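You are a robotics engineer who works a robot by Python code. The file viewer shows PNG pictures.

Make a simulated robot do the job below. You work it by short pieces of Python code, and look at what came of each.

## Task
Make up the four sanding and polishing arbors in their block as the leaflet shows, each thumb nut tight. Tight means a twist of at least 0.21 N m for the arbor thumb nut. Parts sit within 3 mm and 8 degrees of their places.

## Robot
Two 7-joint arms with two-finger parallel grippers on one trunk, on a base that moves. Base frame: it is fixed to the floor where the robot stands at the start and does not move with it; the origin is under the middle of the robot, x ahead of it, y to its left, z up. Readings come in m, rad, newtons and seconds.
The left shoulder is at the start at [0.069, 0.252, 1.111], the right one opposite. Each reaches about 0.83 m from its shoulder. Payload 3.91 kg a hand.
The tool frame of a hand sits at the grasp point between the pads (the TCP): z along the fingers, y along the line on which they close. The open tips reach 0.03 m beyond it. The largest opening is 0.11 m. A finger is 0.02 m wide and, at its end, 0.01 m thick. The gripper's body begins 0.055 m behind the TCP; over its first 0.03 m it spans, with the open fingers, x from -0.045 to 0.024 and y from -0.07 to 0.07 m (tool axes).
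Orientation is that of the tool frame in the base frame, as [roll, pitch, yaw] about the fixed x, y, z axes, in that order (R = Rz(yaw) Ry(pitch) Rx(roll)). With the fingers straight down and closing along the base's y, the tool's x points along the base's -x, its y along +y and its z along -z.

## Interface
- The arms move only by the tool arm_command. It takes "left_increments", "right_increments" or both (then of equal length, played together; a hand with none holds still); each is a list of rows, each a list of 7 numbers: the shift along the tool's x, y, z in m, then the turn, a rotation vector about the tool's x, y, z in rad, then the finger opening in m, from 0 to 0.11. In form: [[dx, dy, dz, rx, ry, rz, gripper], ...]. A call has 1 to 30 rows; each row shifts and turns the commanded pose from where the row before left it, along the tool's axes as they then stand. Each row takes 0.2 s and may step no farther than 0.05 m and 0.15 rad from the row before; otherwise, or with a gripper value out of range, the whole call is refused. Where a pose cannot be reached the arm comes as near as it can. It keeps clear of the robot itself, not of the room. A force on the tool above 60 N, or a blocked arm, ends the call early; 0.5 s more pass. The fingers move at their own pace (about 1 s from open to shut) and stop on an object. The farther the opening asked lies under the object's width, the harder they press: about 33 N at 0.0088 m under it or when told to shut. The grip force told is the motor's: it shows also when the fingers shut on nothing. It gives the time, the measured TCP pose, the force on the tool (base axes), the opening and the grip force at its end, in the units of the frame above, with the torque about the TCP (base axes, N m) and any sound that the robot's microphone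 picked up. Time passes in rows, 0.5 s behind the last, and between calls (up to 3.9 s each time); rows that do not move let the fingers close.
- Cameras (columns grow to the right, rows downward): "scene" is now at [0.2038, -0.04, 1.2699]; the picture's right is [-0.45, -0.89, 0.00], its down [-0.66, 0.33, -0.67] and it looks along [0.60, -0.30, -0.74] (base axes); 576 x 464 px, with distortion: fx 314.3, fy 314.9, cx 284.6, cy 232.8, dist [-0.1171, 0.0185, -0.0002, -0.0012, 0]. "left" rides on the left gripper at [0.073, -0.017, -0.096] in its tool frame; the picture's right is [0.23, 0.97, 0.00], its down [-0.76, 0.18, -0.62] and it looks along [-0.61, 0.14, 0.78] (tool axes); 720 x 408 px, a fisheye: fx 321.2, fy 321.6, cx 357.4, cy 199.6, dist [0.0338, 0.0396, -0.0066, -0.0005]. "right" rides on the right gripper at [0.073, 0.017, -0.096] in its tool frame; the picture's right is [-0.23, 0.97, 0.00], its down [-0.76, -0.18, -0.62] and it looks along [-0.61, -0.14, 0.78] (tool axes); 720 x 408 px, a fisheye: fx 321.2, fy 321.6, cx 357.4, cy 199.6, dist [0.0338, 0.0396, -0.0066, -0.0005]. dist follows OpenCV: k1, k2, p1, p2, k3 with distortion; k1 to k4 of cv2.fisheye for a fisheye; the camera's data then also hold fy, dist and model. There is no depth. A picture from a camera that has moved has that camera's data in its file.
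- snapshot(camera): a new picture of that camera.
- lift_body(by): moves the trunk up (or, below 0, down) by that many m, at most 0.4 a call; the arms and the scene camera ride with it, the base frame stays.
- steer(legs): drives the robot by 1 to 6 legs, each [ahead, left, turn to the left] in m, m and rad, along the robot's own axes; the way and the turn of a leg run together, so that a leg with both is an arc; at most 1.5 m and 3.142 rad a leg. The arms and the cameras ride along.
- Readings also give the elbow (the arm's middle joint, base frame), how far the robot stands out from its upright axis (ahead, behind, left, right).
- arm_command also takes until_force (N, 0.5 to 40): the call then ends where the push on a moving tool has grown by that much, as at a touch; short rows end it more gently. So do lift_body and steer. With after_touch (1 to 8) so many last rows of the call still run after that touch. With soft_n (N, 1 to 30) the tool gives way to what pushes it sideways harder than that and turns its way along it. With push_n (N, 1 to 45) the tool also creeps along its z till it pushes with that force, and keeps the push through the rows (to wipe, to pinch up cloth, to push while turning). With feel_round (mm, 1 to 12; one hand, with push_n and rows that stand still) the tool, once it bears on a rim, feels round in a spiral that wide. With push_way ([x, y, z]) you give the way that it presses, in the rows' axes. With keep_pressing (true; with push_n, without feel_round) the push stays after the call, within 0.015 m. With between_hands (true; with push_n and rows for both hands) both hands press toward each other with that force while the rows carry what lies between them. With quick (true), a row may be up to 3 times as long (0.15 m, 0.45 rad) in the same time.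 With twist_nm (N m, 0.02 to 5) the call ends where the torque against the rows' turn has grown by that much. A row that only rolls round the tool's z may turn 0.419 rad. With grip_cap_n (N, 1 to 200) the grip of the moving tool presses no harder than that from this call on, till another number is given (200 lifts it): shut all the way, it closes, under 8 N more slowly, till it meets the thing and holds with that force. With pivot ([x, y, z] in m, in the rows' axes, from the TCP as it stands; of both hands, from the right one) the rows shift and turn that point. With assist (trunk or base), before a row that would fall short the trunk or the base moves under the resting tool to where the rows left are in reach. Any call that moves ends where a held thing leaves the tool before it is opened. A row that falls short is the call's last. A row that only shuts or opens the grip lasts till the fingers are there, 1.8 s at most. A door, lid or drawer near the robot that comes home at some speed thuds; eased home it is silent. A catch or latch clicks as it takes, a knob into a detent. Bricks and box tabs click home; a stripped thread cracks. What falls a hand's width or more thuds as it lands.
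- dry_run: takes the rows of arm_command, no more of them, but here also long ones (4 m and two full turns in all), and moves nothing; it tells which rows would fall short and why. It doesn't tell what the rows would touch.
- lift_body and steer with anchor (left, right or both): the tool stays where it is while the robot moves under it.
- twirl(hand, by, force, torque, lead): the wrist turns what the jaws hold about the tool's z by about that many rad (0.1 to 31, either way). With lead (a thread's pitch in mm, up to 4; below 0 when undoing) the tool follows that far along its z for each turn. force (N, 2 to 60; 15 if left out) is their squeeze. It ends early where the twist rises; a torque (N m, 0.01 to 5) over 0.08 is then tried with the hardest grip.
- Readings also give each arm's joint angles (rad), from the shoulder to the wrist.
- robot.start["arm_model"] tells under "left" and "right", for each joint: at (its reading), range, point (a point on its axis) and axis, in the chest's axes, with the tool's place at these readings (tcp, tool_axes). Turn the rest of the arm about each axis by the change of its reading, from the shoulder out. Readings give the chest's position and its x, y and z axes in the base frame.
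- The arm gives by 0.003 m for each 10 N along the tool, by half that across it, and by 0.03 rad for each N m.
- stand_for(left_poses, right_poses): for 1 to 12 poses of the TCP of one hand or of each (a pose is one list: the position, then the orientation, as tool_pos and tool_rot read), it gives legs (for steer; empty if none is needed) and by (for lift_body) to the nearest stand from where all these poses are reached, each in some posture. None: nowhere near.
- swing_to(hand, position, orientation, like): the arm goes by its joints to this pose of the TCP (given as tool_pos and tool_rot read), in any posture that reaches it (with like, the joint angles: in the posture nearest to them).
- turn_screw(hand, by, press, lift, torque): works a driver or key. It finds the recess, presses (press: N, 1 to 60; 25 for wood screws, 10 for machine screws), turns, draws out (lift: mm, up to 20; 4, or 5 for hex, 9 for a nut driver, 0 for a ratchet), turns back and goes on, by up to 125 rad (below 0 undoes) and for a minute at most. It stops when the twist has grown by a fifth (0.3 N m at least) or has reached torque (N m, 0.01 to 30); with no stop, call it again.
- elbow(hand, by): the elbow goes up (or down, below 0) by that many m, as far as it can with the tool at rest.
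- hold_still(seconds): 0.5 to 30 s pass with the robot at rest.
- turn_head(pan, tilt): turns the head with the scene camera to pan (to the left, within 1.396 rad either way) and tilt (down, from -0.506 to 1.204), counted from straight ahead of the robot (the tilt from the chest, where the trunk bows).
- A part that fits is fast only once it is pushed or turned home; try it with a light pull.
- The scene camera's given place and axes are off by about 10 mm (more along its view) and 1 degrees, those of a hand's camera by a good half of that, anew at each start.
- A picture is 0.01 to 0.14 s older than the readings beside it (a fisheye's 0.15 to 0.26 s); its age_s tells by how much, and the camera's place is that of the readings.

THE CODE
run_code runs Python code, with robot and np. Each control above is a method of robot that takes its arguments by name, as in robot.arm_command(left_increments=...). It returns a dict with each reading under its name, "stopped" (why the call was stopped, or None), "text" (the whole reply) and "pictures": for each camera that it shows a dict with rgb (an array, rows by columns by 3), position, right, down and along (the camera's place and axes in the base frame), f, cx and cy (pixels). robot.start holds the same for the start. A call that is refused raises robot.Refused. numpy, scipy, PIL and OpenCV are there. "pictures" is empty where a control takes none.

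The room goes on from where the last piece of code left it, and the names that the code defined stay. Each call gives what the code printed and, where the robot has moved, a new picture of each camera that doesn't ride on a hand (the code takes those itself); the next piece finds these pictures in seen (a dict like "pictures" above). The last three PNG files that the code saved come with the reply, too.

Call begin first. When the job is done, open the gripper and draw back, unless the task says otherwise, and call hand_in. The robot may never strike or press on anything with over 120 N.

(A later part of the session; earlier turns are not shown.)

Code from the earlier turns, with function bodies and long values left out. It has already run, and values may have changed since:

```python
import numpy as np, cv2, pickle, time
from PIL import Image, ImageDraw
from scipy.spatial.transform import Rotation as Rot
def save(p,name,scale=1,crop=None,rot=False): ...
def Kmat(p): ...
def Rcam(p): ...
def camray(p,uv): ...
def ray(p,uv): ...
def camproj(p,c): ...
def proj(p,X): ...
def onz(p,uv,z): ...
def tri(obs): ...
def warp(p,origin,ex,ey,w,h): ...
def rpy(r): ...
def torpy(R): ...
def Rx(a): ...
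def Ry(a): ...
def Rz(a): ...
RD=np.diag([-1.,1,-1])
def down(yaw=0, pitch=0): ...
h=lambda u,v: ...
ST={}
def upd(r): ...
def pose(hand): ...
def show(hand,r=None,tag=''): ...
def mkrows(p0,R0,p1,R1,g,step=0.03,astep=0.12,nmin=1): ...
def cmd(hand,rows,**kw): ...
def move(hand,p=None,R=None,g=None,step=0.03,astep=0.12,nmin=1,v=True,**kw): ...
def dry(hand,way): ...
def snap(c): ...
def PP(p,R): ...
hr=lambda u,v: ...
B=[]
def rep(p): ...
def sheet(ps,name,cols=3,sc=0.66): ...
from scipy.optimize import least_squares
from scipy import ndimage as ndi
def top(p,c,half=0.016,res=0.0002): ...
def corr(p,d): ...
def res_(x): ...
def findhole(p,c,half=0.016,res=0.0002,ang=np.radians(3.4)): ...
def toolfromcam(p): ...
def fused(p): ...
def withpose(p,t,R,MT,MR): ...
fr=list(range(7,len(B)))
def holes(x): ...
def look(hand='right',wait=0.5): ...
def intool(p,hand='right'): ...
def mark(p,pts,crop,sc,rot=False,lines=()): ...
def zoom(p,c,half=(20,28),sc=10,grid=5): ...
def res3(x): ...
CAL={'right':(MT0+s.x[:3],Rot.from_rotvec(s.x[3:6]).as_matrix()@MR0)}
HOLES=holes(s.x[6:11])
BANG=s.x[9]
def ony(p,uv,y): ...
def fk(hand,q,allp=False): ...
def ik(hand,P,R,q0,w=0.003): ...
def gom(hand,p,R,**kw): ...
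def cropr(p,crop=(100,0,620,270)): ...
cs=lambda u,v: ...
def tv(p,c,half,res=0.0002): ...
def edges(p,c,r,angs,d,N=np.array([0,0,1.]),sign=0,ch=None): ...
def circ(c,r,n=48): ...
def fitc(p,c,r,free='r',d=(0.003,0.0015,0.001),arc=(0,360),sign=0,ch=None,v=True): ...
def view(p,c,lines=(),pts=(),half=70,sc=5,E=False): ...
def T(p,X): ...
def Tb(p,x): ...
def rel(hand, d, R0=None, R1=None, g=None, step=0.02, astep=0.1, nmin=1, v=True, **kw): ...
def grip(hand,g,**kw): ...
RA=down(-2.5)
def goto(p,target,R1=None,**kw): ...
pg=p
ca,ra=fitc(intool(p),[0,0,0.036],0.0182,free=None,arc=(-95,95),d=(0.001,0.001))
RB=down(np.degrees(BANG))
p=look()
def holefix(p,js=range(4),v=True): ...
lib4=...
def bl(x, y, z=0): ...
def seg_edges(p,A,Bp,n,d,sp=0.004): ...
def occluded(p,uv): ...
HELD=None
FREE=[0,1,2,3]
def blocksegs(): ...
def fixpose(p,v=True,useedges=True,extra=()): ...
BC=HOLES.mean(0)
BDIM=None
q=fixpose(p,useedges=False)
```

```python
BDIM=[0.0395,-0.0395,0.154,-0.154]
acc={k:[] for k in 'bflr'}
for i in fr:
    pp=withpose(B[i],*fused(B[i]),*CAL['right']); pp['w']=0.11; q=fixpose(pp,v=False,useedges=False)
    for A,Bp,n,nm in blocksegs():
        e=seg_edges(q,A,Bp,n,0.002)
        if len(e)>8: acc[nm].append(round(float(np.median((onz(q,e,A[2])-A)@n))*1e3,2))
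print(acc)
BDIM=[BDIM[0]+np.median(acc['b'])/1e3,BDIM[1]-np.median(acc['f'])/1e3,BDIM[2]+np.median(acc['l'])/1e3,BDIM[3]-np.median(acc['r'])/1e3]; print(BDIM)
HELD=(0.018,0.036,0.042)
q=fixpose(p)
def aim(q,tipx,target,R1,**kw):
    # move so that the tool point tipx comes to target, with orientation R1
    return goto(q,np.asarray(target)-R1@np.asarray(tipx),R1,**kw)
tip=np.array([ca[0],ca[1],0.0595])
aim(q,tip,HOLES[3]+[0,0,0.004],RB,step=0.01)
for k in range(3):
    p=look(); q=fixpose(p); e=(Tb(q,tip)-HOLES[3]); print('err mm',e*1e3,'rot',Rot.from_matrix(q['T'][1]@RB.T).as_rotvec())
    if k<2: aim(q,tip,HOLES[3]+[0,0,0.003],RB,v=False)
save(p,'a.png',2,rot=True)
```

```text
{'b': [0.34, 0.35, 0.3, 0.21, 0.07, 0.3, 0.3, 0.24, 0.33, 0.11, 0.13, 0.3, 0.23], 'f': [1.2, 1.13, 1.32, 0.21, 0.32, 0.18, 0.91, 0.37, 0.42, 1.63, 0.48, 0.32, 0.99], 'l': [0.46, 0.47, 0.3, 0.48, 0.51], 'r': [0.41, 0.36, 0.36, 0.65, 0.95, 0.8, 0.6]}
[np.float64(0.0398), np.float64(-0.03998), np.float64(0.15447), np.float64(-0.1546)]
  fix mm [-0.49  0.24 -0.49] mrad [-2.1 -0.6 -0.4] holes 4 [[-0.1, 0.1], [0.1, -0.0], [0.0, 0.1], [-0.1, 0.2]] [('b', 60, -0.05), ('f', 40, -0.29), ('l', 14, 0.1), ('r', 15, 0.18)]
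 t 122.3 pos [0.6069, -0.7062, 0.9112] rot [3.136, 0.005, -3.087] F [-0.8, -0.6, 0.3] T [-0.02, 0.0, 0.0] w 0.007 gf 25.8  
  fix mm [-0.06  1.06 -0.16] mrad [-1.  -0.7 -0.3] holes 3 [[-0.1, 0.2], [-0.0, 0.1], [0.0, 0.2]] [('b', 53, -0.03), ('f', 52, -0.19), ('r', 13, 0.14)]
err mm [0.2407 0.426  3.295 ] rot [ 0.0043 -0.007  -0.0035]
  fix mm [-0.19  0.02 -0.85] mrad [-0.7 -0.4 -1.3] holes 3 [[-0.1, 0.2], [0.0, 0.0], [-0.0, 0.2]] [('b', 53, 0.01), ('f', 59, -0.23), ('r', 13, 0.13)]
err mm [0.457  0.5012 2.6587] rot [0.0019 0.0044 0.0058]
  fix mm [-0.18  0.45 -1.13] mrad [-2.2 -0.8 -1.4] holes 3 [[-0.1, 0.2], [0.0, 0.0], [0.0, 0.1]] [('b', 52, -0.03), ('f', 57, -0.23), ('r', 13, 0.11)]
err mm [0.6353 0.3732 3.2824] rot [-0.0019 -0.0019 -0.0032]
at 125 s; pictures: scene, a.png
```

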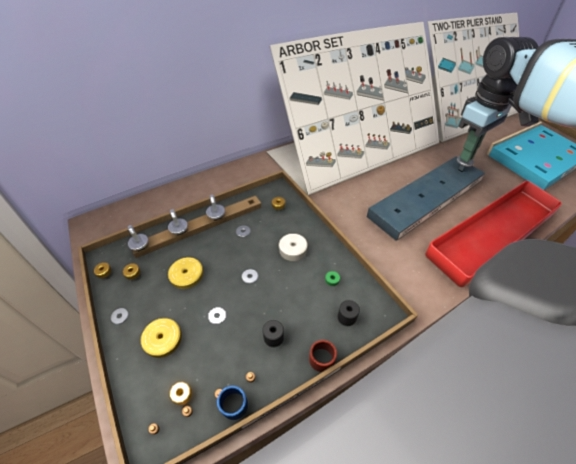

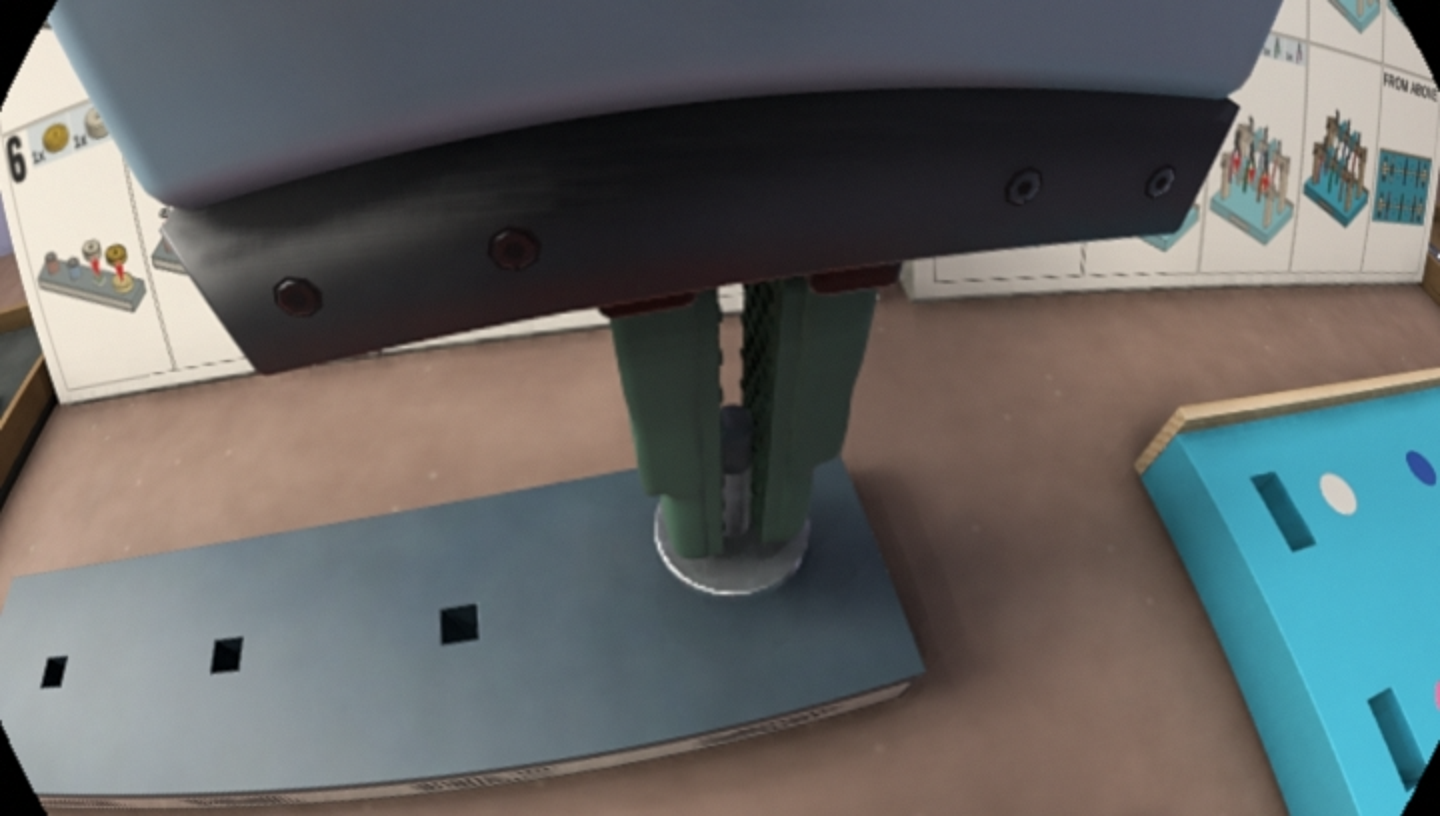

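```python
def trim(q,tip,target,n=4,tol=0.0002,gain=0.8,fx=None):
    for k in range(n):
        e=Tb(q,tip)-target
        if np.hypot(*e[:2])<tol: break
        rel('right',[-gain*e[0],-gain*e[1],-gain*e[2] if abs(e[2])>0.0007 else 0],q['T'][1],v=False)
        q=(fx or fixpose)(look(),v=False); print('  err mm',(Tb(q,tip)-target)*1e3,'rot',Rot.from_matrix(q['T'][1]@RD.T).as_rotvec())
    return q
q=trim(q,tip,HOLES[3]+[0,0,0.003])
r=rel('right',[0,0,-0.012],q['T'][1],step=0.0015,until_force=4)
q=fixpose(look()); print((Tb(q,tip)-HOLES[3])*1e3); show('right')
```

```text
err mm [ 0.0522 -0.5237  0.294 ] rot [-0.003  -0.0008  0.0537]
  err mm [ 0.6192  0.3102 -0.192 ] rot [-0.0023 -0.0017  0.0542]
  err mm [-0.8666 -0.1405 -0.3808] rot [-0.0023 -0.0015  0.0535]
  err mm [ 0.1958 -0.5045  0.3287] rot [-0.0021 -0.0025  0.0545]
 t 130.6 pos [0.607, -0.7066, 0.899] rot [-3.142, 0.001, -3.086] F [0.4, 0.2, -0.8] T [0.0, 0.03, -0.02] w 0.007 gf 26.6  
  fix mm [ 0.3   0.45 -0.32] mrad [-0.7 -0.6  2.7] holes 2 [[-0.1, 0.2], [0.1, 0.0]] [('b', 49, -0.04), ('f', 54, -0.17), ('r', 11, 0.09)]
[ 0.6891 -0.4457 -8.7887]
 t 131.1 pos [0.607, -0.7065, 0.899] rot [-3.142, 0.001, -3.086] F [-0.9, 0.7, -1.6] T [0.01, -0.02, -0.01] w 0.007 gf 25.9
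at 131 s; pictures: scene
```

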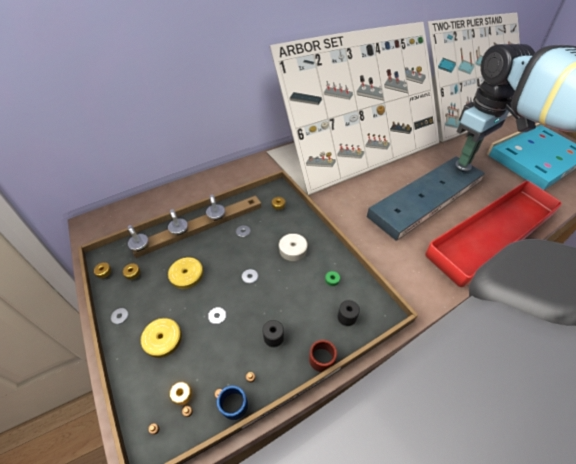

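```python
r=rel('right',[0,0,-0.016],q['T'][1],step=0.002,until_force=6)
p=look(); q=fixpose(p); print((Tb(q,tip)-HOLES[3])*1e3, q['T'][0]); show('right')
Image.fromarray(view(q,HOLES[3]+[0,0,0.01],[circ(HOLES[3]+[0,0,0.004],0.018)],half=90,sc=5)).save('a.png')
```

```text
t 133.4 pos [0.6063, -0.7065, 0.8866] rot [-3.142, 0.001, -3.086] F [0.1, 0.2, 0.7] T [-0.04, 0.04, 0.02] w 0.007 gf 26.0 STOP:stopped in row 8 (right hand): the force on the tool changed by as much as was asked; the commanded pose now lies on the row's line, as far along as the tool got 
  fix mm [ 0.4  -0.02  0.01] mrad [-0.9 -1.   1.4] holes 2 [[-0.1, 0.1], [0.1, 0.0]] [('b', 46, -0.05), ('f', 46, -0.19), ('r', 12, 0.06)]
[  0.5312   0.0464 -21.0455] [ 0.6071 -0.7057  0.886 ]
 t 133.9 pos [0.6063, -0.7066, 0.8866] rot [-3.142, 0.001, -3.086] F [0.2, 0.7, 0.5] T [0.02, 0.0, -0.01] w 0.007 gf 26.3
at 134 s; pictures: scene, a.png
```

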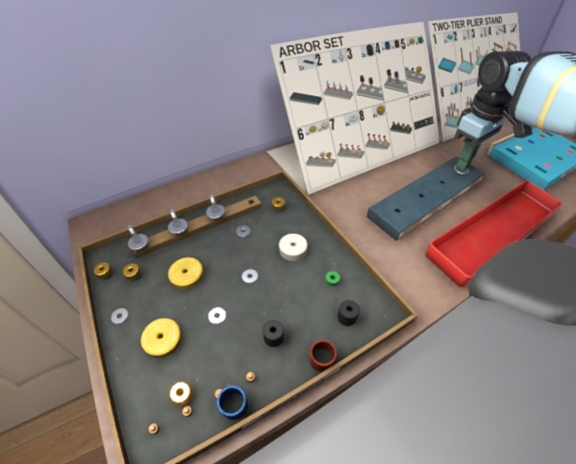

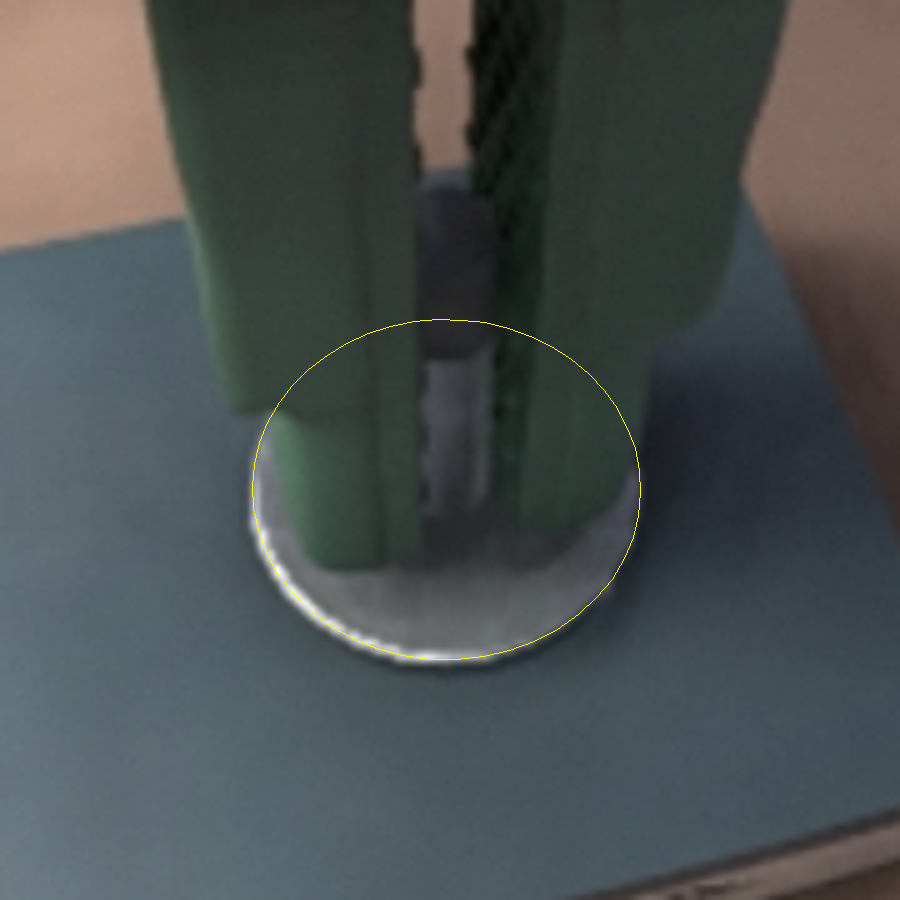

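```python
grip('right',0.05); HELD=None; FREE=[0,1,2]
rel('right',[0,0,0.05],q['T'][1],step=0.015)
q=fixpose(look()); c,r=fitc(q,HOLES[3]+[0,0,0.003],0.018); c2,r2=fitc(q,HOLES[3]+[0,0,0.0415],0.0039,d=(0.002,0.001)); print((c-HOLES[3])*1e3,(c2-HOLES[3])*1e3)
v1=view(q,c+[0,0,0.01],[circ(c,r),circ(c2,r2)],half=70,sc=5)
def pick_arbor(xy):
    gom('right',[0.62,-0.42,0.975],down(0),v=False)
    gom('right',[xy[0]-0.03,xy[1],0.97],RA,v=False)
    gom('right',[xy[0],xy[1],0.93],RA,v=False)
    c=np.array([xy[0],xy[1],0.8497])
    for z in (0.90,0.886,None):
        p=look(); c,r=fitc(p,c,0.018); c2,r2=fitc(p,[c[0],c[1],0.8885],0.0039,d=(0.002,0.001)); cx=(c+c2)/2; print('  tool',T(p,c),T(p,c2))
        assert abs(r-0.0182)<0.0005 and np.hypot(*(c-c2)[:2])<0.0015
        if z: goto(p,[cx[0],cx[1],z],RA if z>0.89 else None,step=0.008,v=False)
    e=cx-p['T'][0]
    rel('right',[e[0],e[1],0] if np.hypot(*e[:2])>0.0006 else [0,0,0],p['T'][1],g=0.02,v=False)
    grip('right',0.0,grip_cap_n=25); pg=look(); Rg=pg['T'][1]; zf=T(pg,c)[2]
    rel('right',[0,0,0.012],Rg,step=0.003); rel('right',[0,0,0.03],Rg,step=0.01)
    p=look(); ca,ra=fitc(intool(p),[0,0,zf],0.0182,free=None,arc=(-95,95),d=(0.002,0.001,0.001))
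    return ca,np.degrees(np.arctan2(-Rg[1,0],-Rg[0,0])),p
ca,yg,p=pick_arbor([0.7835,-0.1785]); print(ca,yg)
sheet([v1,view(p,Tb(p,[0,0,0.03]),[Tb(p,circ(ca,0.0182))],half=70,sc=5)],'a.png',cols=2,sc=1)
```

```text
grip t 134.6 pos [0.6062, -0.7066, 0.8866] rot [-3.142, 0.001, -3.086] F [-0.2, -0.8, -1.4] T [0.01, 0.01, 0.04] w 0.0504 gf 0.0  
 t 135.9 pos [0.6067, -0.7068, 0.9373] rot [-3.142, 0.001, -3.086] F [-0.1, -0.5, -0.3] T [0.01, 0.01, -0.01] w 0.0504 gf 0.1  
  fix mm [-0.17  1.21  0.42] mrad [-0.4 -0.9 -1. ] holes 3 [[-0.1, 0.2], [0.0, 0.1], [-0.0, 0.1]] [('b', 65, -0.04), ('f', 69, -0.24), ('r', 12, 0.12)]
  circle [ 0.6069 -0.7057  0.8506] r 0.0181 inl 83 / 90 rms 0.11 mm
  circle [ 0.6067 -0.7057  0.8891] r 0.0039 inl 86 / 90 rms 0.11 mm
[-0.0118  0.2019  3.    ] [-0.1931  0.1338 41.5   ]
  circle [ 0.7843 -0.1783  0.8497] r 0.0182 inl 86 / 90 rms 0.10 mm
  circle [ 0.784  -0.1781  0.8885] r 0.0039 inl 78 / 90 rms 0.13 mm
  tool [ 0.0008 -0.0004  0.0799] [ 0.0009 -0.      0.0411]
  circle [ 0.7845 -0.1793  0.8497] r 0.0183 inl 82 / 90 rms 0.08 mm
  circle [ 0.7844 -0.1793  0.8885] r 0.0040 inl 74 / 90 rms 0.13 mm
  tool [-0.0008  0.0016  0.0498] [-0.0005  0.0015  0.011 ]
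  circle [ 0.7841 -0.1784  0.8497] r 0.0182 inl 84 / 90 rms 0.10 mm
  circle [ 0.784  -0.1783  0.8885] r 0.0040 inl 77 / 90 rms 0.10 mm
  tool [ 0.0006 -0.0005  0.0362] [ 0.0008 -0.0006 -0.0026]
grip t 147.7 pos [0.7827, -0.1792, 0.8858] rot [-3.14, -0.002, 3.107] F [0.1, 0.3, -0.7] T [0.01, -0.01, -0.01] w 0.0071 gf 29.6  
 t 149.5 pos [0.7833, -0.1792, 0.8983] rot [-3.14, -0.002, 3.107] F [-1.0, 0.0, -0.2] T [0.01, -0.02, 0.01] w 0.0071 gf 28.6  
 t 150.4 pos [0.7838, -0.1782, 0.9296] rot [-3.14, -0.002, 3.107] F [-0.4, 1.0, 0.3] T [0.0, -0.01, -0.04] w 0.0071 gf 29.0  
  circle [ 0.0002 -0.      0.0364] r 0.0182 inl 40 / 48 rms 0.11 mm
[ 0.0002 -0.      0.0364] -2.09560234438191
at 151 s; pictures: scene, a.png
```

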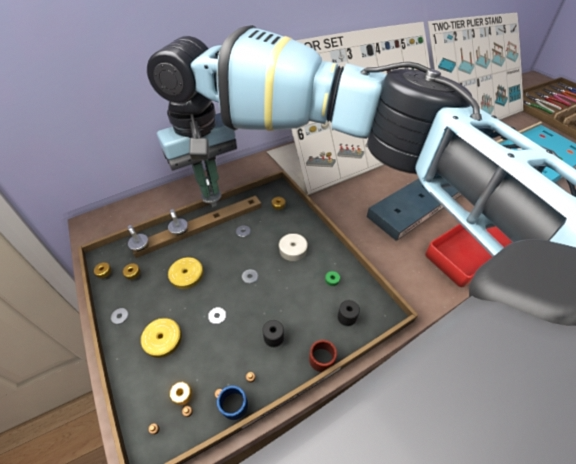

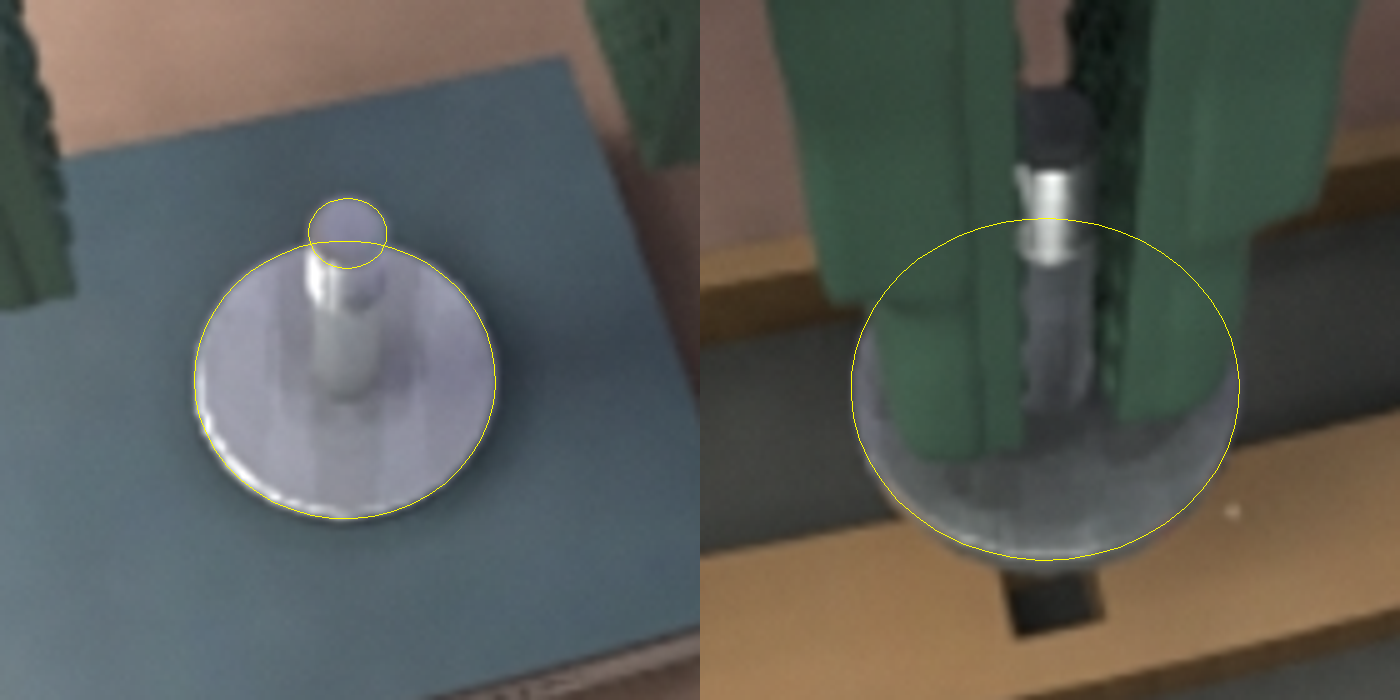

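```python
def place_arbor(j,ca,yg):
    global HELD,FREE
    HELD=(0.018,0.036,0.042); Rj=down(np.degrees(BANG)+yg+2.5); tip=np.array([ca[0],ca[1],ca[2]+0.0235])
    t=pose('right')[0]
    gom('right',[t[0]-0.03,t[1],0.975],RA,v=False)
    gom('right',[0.62,-0.40,0.975],Rj,v=False)
    gom('right',[HOLES[j][0],HOLES[j][1],0.965],Rj,v=False)
    q=fixpose(look())
    aim(q,tip,HOLES[j]+[0,0,0.025],Rj,step=0.012,v=False)
    q=fixpose(look(),v=False); aim(q,tip,HOLES[j]+[0,0,0.003],q['T'][1],step=0.006,v=False)
    q=fixpose(look()); print('  err',(Tb(q,tip)-HOLES[j])*1e3,Rot.from_matrix(q['T'][1]@Rj.T).as_rotvec())
    q=trim(q,tip,HOLES[j]+[0,0,0.003],n=3,tol=0.00045,gain=0.6)
    r=rel('right',[0,0,-0.028],q['T'][1],step=0.002,until_force=5)
    q=fixpose(look()); e=(Tb(q,tip)-HOLES[j]); print('  end',e*1e3); show('right')
    return q,e,tip
def leave_arbor(j,q):
    global HELD
    grip('right',0.05); HELD=None; FREE.remove(j)
    rel('right',[0,0,0.05],q['T'][1],step=0.015,v=False)
    q=fixpose(look()); c,r=fitc(q,HOLES[j]+[0,0,0.003],0.018); c2,r2=fitc(q,HOLES[j]+[0,0,0.0415],0.0039,d=(0.002,0.001)); print((c-HOLES[j])*1e3,(c2-HOLES[j])*1e3)
    return view(q,c+[0,0,0.01],[circ(c,r),circ(c2,r2)],half=70,sc=5)
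q,e,tip=place_arbor(2,ca,yg)
if e[2]<-0.0195:
    Image.fromarray(leave_arbor(2,q)).save('a.png')
```

```text
fix mm [-0.37  0.21  0.27] mrad [-0.3  0.2  0.9] holes 2 [[0.0, 0.2], [0.0, 0.0]] [('b', 57, 0.01), ('f', 60, -0.25), ('l', 18, 0.04), ('r', 8, 0.0)]
  fix mm [0.26 0.91 0.  ] mrad [0.2 0.7 1.6] holes 2 [[-0.0, 0.3], [0.1, -0.0]] [('b', 54, 0.05), ('f', 73, -0.14), ('l', 18, -0.0), ('r', 18, -0.04)]
  err [ 0.0001 -0.1735  2.8152] [ 0.0011 -0.0012  0.0054]
 t 162.9 pos [0.6021, -0.6315, 0.8866] rot [3.136, 0.01, -3.074] F [3.7, 0.6, 0.4] T [0.01, -0.12, -0.01] w 0.0071 gf 28.8 STOP:stopped in row 14 (right hand): the force on the tool changed by as much as was asked; the commanded pose now lies on the row's line, as far along as the tool got 
  fix mm [0.51 0.74 0.04] mrad [ 1.9 -1.2  1. ] holes 2 [[-0.1, 0.2], [0.0, -0.2]] [('b', 53, -0.07), ('f', 69, -0.26), ('l', 13, 0.01), ('r', 15, 0.01)]
  end [  0.6761  -0.2622 -20.8219]
 t 163.5 pos [0.6024, -0.6314, 0.8865] rot [3.139, 0.002, -3.074] F [3.1, 1.7, -0.7] T [-0.01, -0.12, -0.01] w 0.0071 gf 28.5  
grip t 164.2 pos [0.6013, -0.6309, 0.8866] rot [3.136, 0.001, -3.073] F [0.2, 0.4, -0.8] T [0.05, -0.01, -0.05] w 0.0499 gf 0.0  
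  fix mm [ 0.07  0.36 -0.03] mrad [0.6 0.3 2.2] holes 2 [[-0.0, 0.2], [0.0, -0.0]] [('b', 51, 0.02), ('f', 75, -0.16), ('l', 18, 0.02), ('r', 15, 0.0)]
  circle [ 0.6028 -0.6305  0.8506] r 0.0181 inl 85 / 90 rms 0.11 mm
  circle [ 0.6026 -0.6307  0.8891] r 0.0038 inl 71 / 90 rms 0.14 mm
[ 0.1659 -0.3613  3.    ] [-0.0294 -0.5614 41.5   ]
at 166 s; pictures: scene, a.png
```

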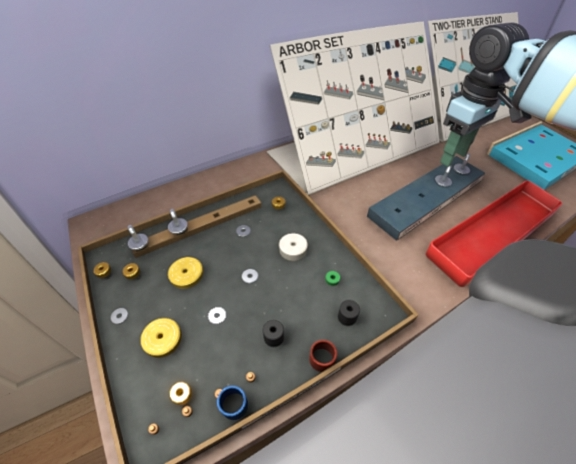

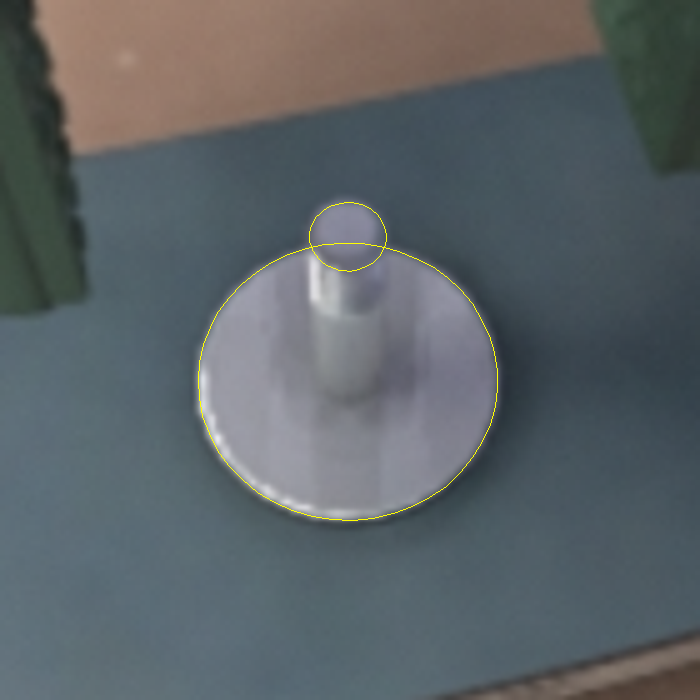

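```python
ca,yg,p=pick_arbor([0.787,-0.1028]); print(ca,yg)
v0=view(p,Tb(p,[0,0,0.03]),[Tb(p,circ(ca,0.0182))],half=70,sc=5)
q,e,tip=place_arbor(1,ca,yg)
if e[2]<-0.0195:
    sheet([v0,leave_arbor(1,q)],'a.png',cols=2,sc=1)
```

```text
circle [ 0.7882 -0.1024  0.8497] r 0.0183 inl 83 / 90 rms 0.11 mm
  circle [ 0.7879 -0.1022  0.8885] r 0.0040 inl 79 / 90 rms 0.14 mm
  tool [-0.0017  0.0019  0.082 ] [-0.0014  0.0019  0.0432]
  circle [ 0.7879 -0.1023  0.8497] r 0.0182 inl 87 / 90 rms 0.08 mm
  circle [ 0.7875 -0.1023  0.8885] r 0.0041 inl 64 / 90 rms 0.12 mm
  tool [-0.0005  0.0002  0.0498] [0.0001 0.0003 0.011 ]
  circle [ 0.788  -0.1029  0.8497] r 0.0182 inl 86 / 90 rms 0.10 mm
  circle [ 0.7877 -0.1029  0.8885] r 0.0041 inl 77 / 90 rms 0.13 mm
  tool [ 0.0001 -0.0006  0.0358] [ 0.0006 -0.0005 -0.003 ]
grip t 177.6 pos [0.7872, -0.1031, 0.8868] rot [3.134, -0.001, 3.102] F [-0.1, 0.5, 0.8] T [0.02, 0.0, 0.01] w 0.0069 gf 27.3  
 t 179.2 pos [0.7866, -0.104, 0.898] rot [3.134, -0.001, 3.102] F [-0.3, 0.6, -0.8] T [0.0, 0.02, -0.03] w 0.0069 gf 26.7  
 t 180.2 pos [0.7868, -0.1025, 0.9273] rot [3.134, -0.001, 3.102] F [0.2, -0.2, -1.1] T [0.0, -0.02, 0.01] w 0.0069 gf 26.8  
  circle [-0.0004 -0.0002  0.037 ] r 0.0182 inl 38 / 48 rms 0.11 mm
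[-0.0004 -0.0002  0.037 ] -2.304507276635055
  fix mm [-0.87 -0.12  0.14] mrad [ 1.3  0.8 -6.4] holes 2 [[0.1, 0.3], [-0.0, -0.1]] [('b', 56, 0.07), ('f', 74, 0.02), ('l', 18, 0.0), ('r', 17, -0.01)]
  fix mm [ 0.45 -0.36  0.07] mrad [0.3 1.4 2.1] holes 1 [[0.1, 0.1]] [('b', 53, 0.13), ('f', 76, 0.42), ('l', 18, -0.05), ('r', 18, -0.05)]
  err [-0.118   0.1764  3.6107] [-0.0021  0.0032  0.0048]
 t 192.9 pos [0.5993, -0.5548, 0.8852] rot [-3.137, 0.003, -3.078] F [0.5, -0.2, 1.0] T [-0.01, -0.05, -0.05] w 0.0069 gf 26.9 STOP:stopped in row 14 (right hand): the force on the tool changed by as much as was asked; the commanded pose now lies on the row's line, as far along as the tool got 
  fix mm [-0.47  0.24  0.3 ] mrad [0.8 1.3 1.1] holes 1 [[0.0, 0.2]] [('b', 53, 0.07), ('f', 63, 0.56), ('l', 18, -0.05), ('r', 17, -0.06)]
  end [  0.7586  -0.1278 -21.6569]
 t 193.4 pos [0.5992, -0.5547, 0.8852] rot [-3.136, 0.003, -3.078] F [2.2, -1.7, 0.1] T [-0.01, -0.09, -0.01] w 0.0069 gf 27.0  
grip t 194.1 pos [0.5974, -0.5545, 0.8854] rot [3.142, -0.001, -3.079] F [-0.9, -0.2, -0.4] T [0.01, 0.01, 0.0] w 0.05 gf 0.0  
  fix mm [-0.66  0.18  0.8 ] mrad [0.1 1.  1.6] holes 1 [[0.1, 0.2]] [('b', 50, 0.09), ('f', 75, 0.27), ('l', 18, -0.03), ('r', 18, -0.07)]
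  circle [ 0.5984 -0.5543  0.8506] r 0.0181 inl 85 / 90 rms 0.11 mm
  circle [ 0.5983 -0.5545  0.8891] r 0.0038 inl 76 / 90 rms 0.15 mm
[0.0862 0.0416 3.    ] [-0.051 -0.129 41.5  ]
at 196 s; pictures: scene, a.png
```

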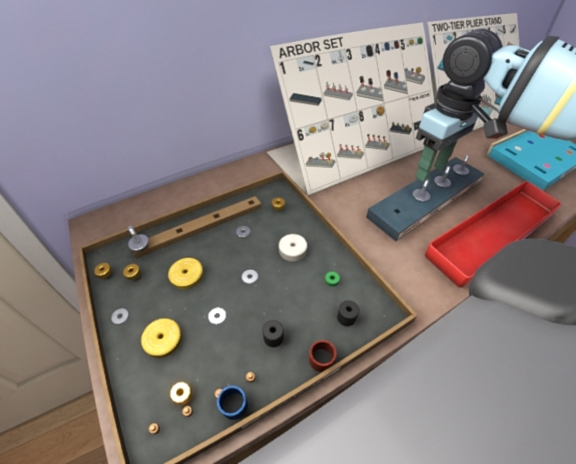

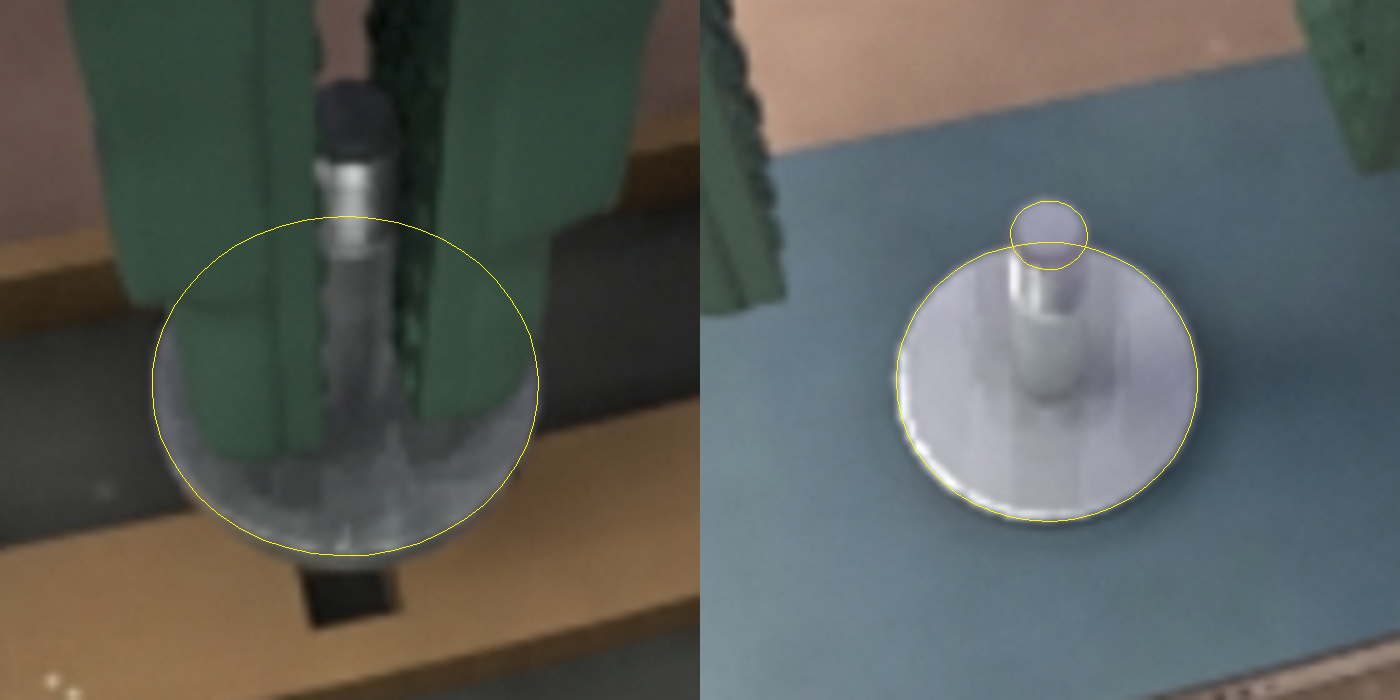

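```python
ca,yg,p=pick_arbor([0.7905,-0.027]); print(ca,yg)
ca,ra=fitc(intool(p),[0,0,0.0355],0.0181,free=None,arc=(-95,95),d=(0.002,0.001,0.001)); print(ca)
v0=view(p,Tb(p,[0,0,0.03]),[Tb(p,circ(ca,0.0182))],half=70,sc=5)
q,e,tip=place_arbor(0,ca,yg)
if e[2]<-0.019:
    sheet([v0,leave_arbor(0,q)],'a.png',cols=2,sc=1)
```

```text
circle [ 0.7913 -0.0264  0.8497] r 0.0182 inl 84 / 90 rms 0.11 mm
  circle [ 0.7911 -0.0263  0.8885] r 0.0040 inl 82 / 90 rms 0.13 mm
  tool [0.0018 0.0004 0.0817] [0.0018 0.0005 0.0429]
  circle [ 0.7909 -0.0264  0.8497] r 0.0183 inl 84 / 90 rms 0.10 mm
  circle [ 0.7908 -0.0263  0.8885] r 0.0040 inl 71 / 90 rms 0.14 mm
  tool [-0.0013 -0.0027  0.0496] [-0.0013 -0.0026  0.0108]
  circle [ 0.7905 -0.0267  0.8497] r 0.0182 inl 84 / 90 rms 0.07 mm
  circle [ 0.7902 -0.0266  0.8885] r 0.0040 inl 75 / 90 rms 0.13 mm
  tool [ 0.0004 -0.0007  0.0357] [ 0.0006 -0.0006 -0.0031]
grip t 207.2 pos [0.7909, -0.027, 0.8863] rot [3.136, -0.004, 3.095] F [0.7, -0.4, -0.3] T [0.04, -0.04, -0.01] w 0.0069 gf 28.9  
 t 209.0 pos [0.7914, -0.0268, 0.8999] rot [3.136, -0.004, 3.095] F [0.0, -0.1, -0.5] T [0.0, 0.0, 0.0] w 0.0069 gf 28.5  
 t 209.9 pos [0.7906, -0.0277, 0.9285] rot [3.136, -0.004, 3.095] F [0.1, -0.3, -0.2] T [0.01, 0.0, -0.02] w 0.0069 gf 28.8  
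  circle [ 0.0004 -0.0001  0.0361] r 0.0182 inl 42 / 48 rms 0.11 mm
[ 0.0004 -0.0001  0.0361] -2.6828730314486138
  circle [ 0.0007 -0.      0.0355] r 0.0181 inl 41 / 48 rms 0.10 mm
[ 0.0007 -0.      0.0355]
  fix mm [0.16 0.29 0.3 ] mrad [-0.8  0.9  0.8] holes 0 [] [('b', 56, 0.11), ('f', 76, 0.33), ('l', 18, -0.07), ('r', 18, -0.08)]
  fix mm [ 0.16  0.84 -1.02] mrad [-0.8  0.9 -1. ] holes 0 [] [('b', 53, 0.07), ('f', 73, 0.03), ('l', 18, -0.03), ('r', 14, -1.78)]
  err [0.5666 0.1047 3.1083] [-0.0012  0.0015 -0.0062]
  err mm [ 0.5498 -0.0246  0.6541] rot [-0.0029  0.0024  0.0462]
  err mm [0.5569 0.0219 0.6023] rot [-0.0028  0.0025  0.0462]
  err mm [0.5614 0.0265 0.6043] rot [-0.0028  0.0025  0.0464]
 t 224.9 pos [0.5948, -0.4796, 0.8859] rot [3.141, -0.001, -3.094] F [-0.3, 0.7, -0.2] T [-0.02, -0.04, 0.01] w 0.0069 gf 28.5 STOP:stopped in row 14 (right hand): the force on the tool changed by as much as was asked; the commanded pose now lies on the row's line, as far along as the tool got 
  fix mm [ 1.    0.6  -0.75] mrad [-0.3  0.1  0.1] holes 0 [] [('b', 53, 0.04), ('f', 63, 0.03), ('l', 18, -0.0)]
  end [  1.2175   0.1252 -21.4557]
 t 225.4 pos [0.5946, -0.4794, 0.8859] rot [3.141, 0.001, -3.094] F [2.3, -0.3, -0.5] T [-0.03, -0.08, -0.03] w 0.0069 gf 28.6  
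grip t 226.3 pos [0.5938, -0.4792, 0.8872] rot [-3.14, 0.001, -3.094] F [-0.1, -0.2, 0.0] T [0.02, -0.01, 0.02] w 0.0501 gf 0.1  
  fix mm [ 0.92  0.66 -0.32] mrad [-2.8  1.8 -2.2] holes 0 [] [('b', 58, 0.24), ('f', 76, 0.2), ('l', 12, -0.2), ('r', 18, -0.25)]
  circle [ 0.5945 -0.4787  0.8506] r 0.0180 inl 85 / 90 rms 0.10 mm
  circle [ 0.5952 -0.4788  0.8891] r 0.0030 inl 90 / 90 rms 0.06 mm
[ 0.4649 -0.085   3.    ] [ 1.2104 -0.2558 41.5   ]
at 228 s; pictures: scene, a.png
```

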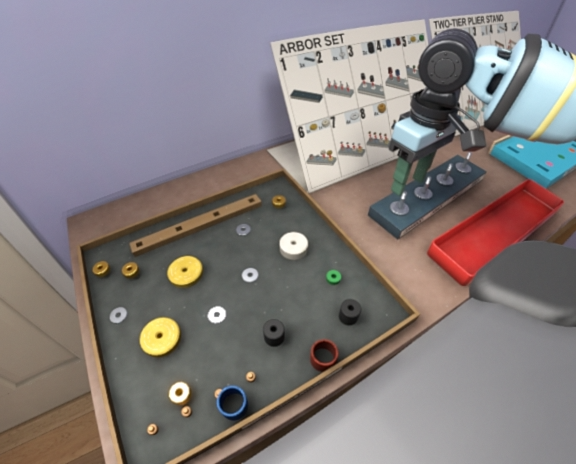

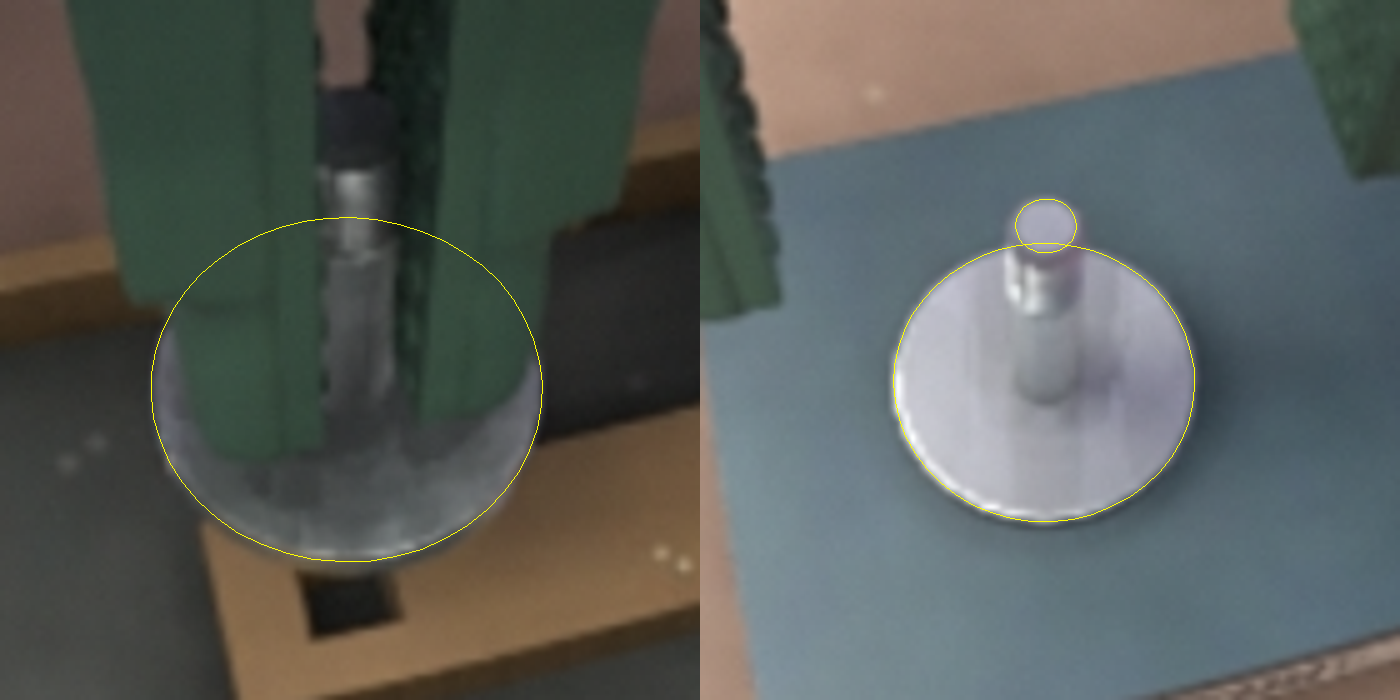

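```python
AV=[]
for P in ([0.60,-0.52,0.96],[0.62,-0.67,0.96]):
    gom('right',P,RB,v=False,g=0.11); q=fixpose(look()); AV.append(q)
    for j in range(4):
        if occluded(q,proj(q,circ(HOLES[j]+[0,0,0.02],0.01,8))): continue
        c,r=fitc(q,HOLES[j]+[0,0,0.003],0.018,v=False); c2,r2=fitc(q,HOLES[j]+[0,0,0.0415],0.0039,d=(0.002,0.001),v=False); print(j,(c-HOLES[j])*1e3,r,(c2-HOLES[j])*1e3,r2)
sheet([cropr(p) for p in AV],'a.png',cols=1,sc=2.4)
gom('right',[0.60,-0.3,0.98],down(0),v=False)
r=upd(robot.steer(legs=[[-0.05,0,0]])); show('right'); print(ST['robot x, y, heading'],ST['chest position'])
gom('right',[0.50,-0.22,0.96],down(0)); N1=look()
gom('right',[0.49,-0.08,0.96],down(0)); N2=look()
sheet([cropr(p) for p in (N1,N2)],'b.png',cols=1,sc=2.4); print(ST['right_joint angles'])
```

```text
fix mm [-0.77 -0.01 -0.19] mrad [0.9 0.4 2. ] holes 0 [] [('b', 63, 0.04), ('f', 74, 0.14), ('l', 15, -0.04), ('r', 18, -0.02)]
0 [-0.19    0.2472  3.    ] 0.018060140613108563 [ 0.3048  0.4173 41.5   ] 0.0029867420211069683
1 [-0.0671 -0.0487  3.    ] 0.018141670543408654 [ 0.0124 -0.0829 41.5   ] 0.0038172347432245957
2 [ 0.2152 -0.9308  3.    ] 0.01821648541229924 [ 0.2795 -1.0758 41.5   ] 0.0039951003680736095
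3 [ 0.4929 -0.7495  3.    ] 0.018189857629182852 [ 0.4469 -1.097  41.5   ] 0.0040603487233594445
  fix mm [1.03 0.68 0.18] mrad [ 0.3 -0.  -2.1] holes 0 [] [('b', 71, 0.02), ('f', 23, -0.1), ('l', 10, 0.02), ('r', 17, 0.0)]
0 [-0.0562  1.2383  3.    ] 0.0179621720581545 [ 0.4311  2.2393 41.5   ] 0.003407639717765138
1 [-0.1023  1.0816  3.    ] 0.018002227557661767 [ 0.3162  1.8419 41.5   ] 0.003203862411569458
2 [-0.0999  0.1747  3.    ] 0.018053056170301323 [ 0.3877  0.3592 41.5   ] 0.0030115927491734204
3 [-0.1255  0.291   3.    ] 0.018167321565007628 [-0.275   0.2115 41.5   ] 0.003967825268128897
 t 235.7 pos [0.5475, -0.3016, 0.9824] rot [3.138, 0.004, -3.141] F [-0.1, -1.4, -0.6] T [0.02, -0.04, -0.01] w 0.1097 gf 0.1  
[0.1, -0.0233, -0.008] [0.1488, -0.0202, 1.1253]
 t 237.0 pos [0.5003, -0.2205, 0.9602] rot [3.14, 0.004, -3.141] F [-0.1, 0.0, -0.3] T [0.01, 0.01, 0.01] w 0.1097 gf 0.0  
 t 238.9 pos [0.4905, -0.0782, 0.9593] rot [-3.137, -0.003, -3.142] F [-0.1, -0.2, 0.5] T [0.05, -0.02, -0.05] w 0.1097 gf 0.0  
[1.99, 0.414, -1.389, 2.066, 1.583, -1.74, 1.637]
at 239 s; pictures: scene, a.png, b.png
```

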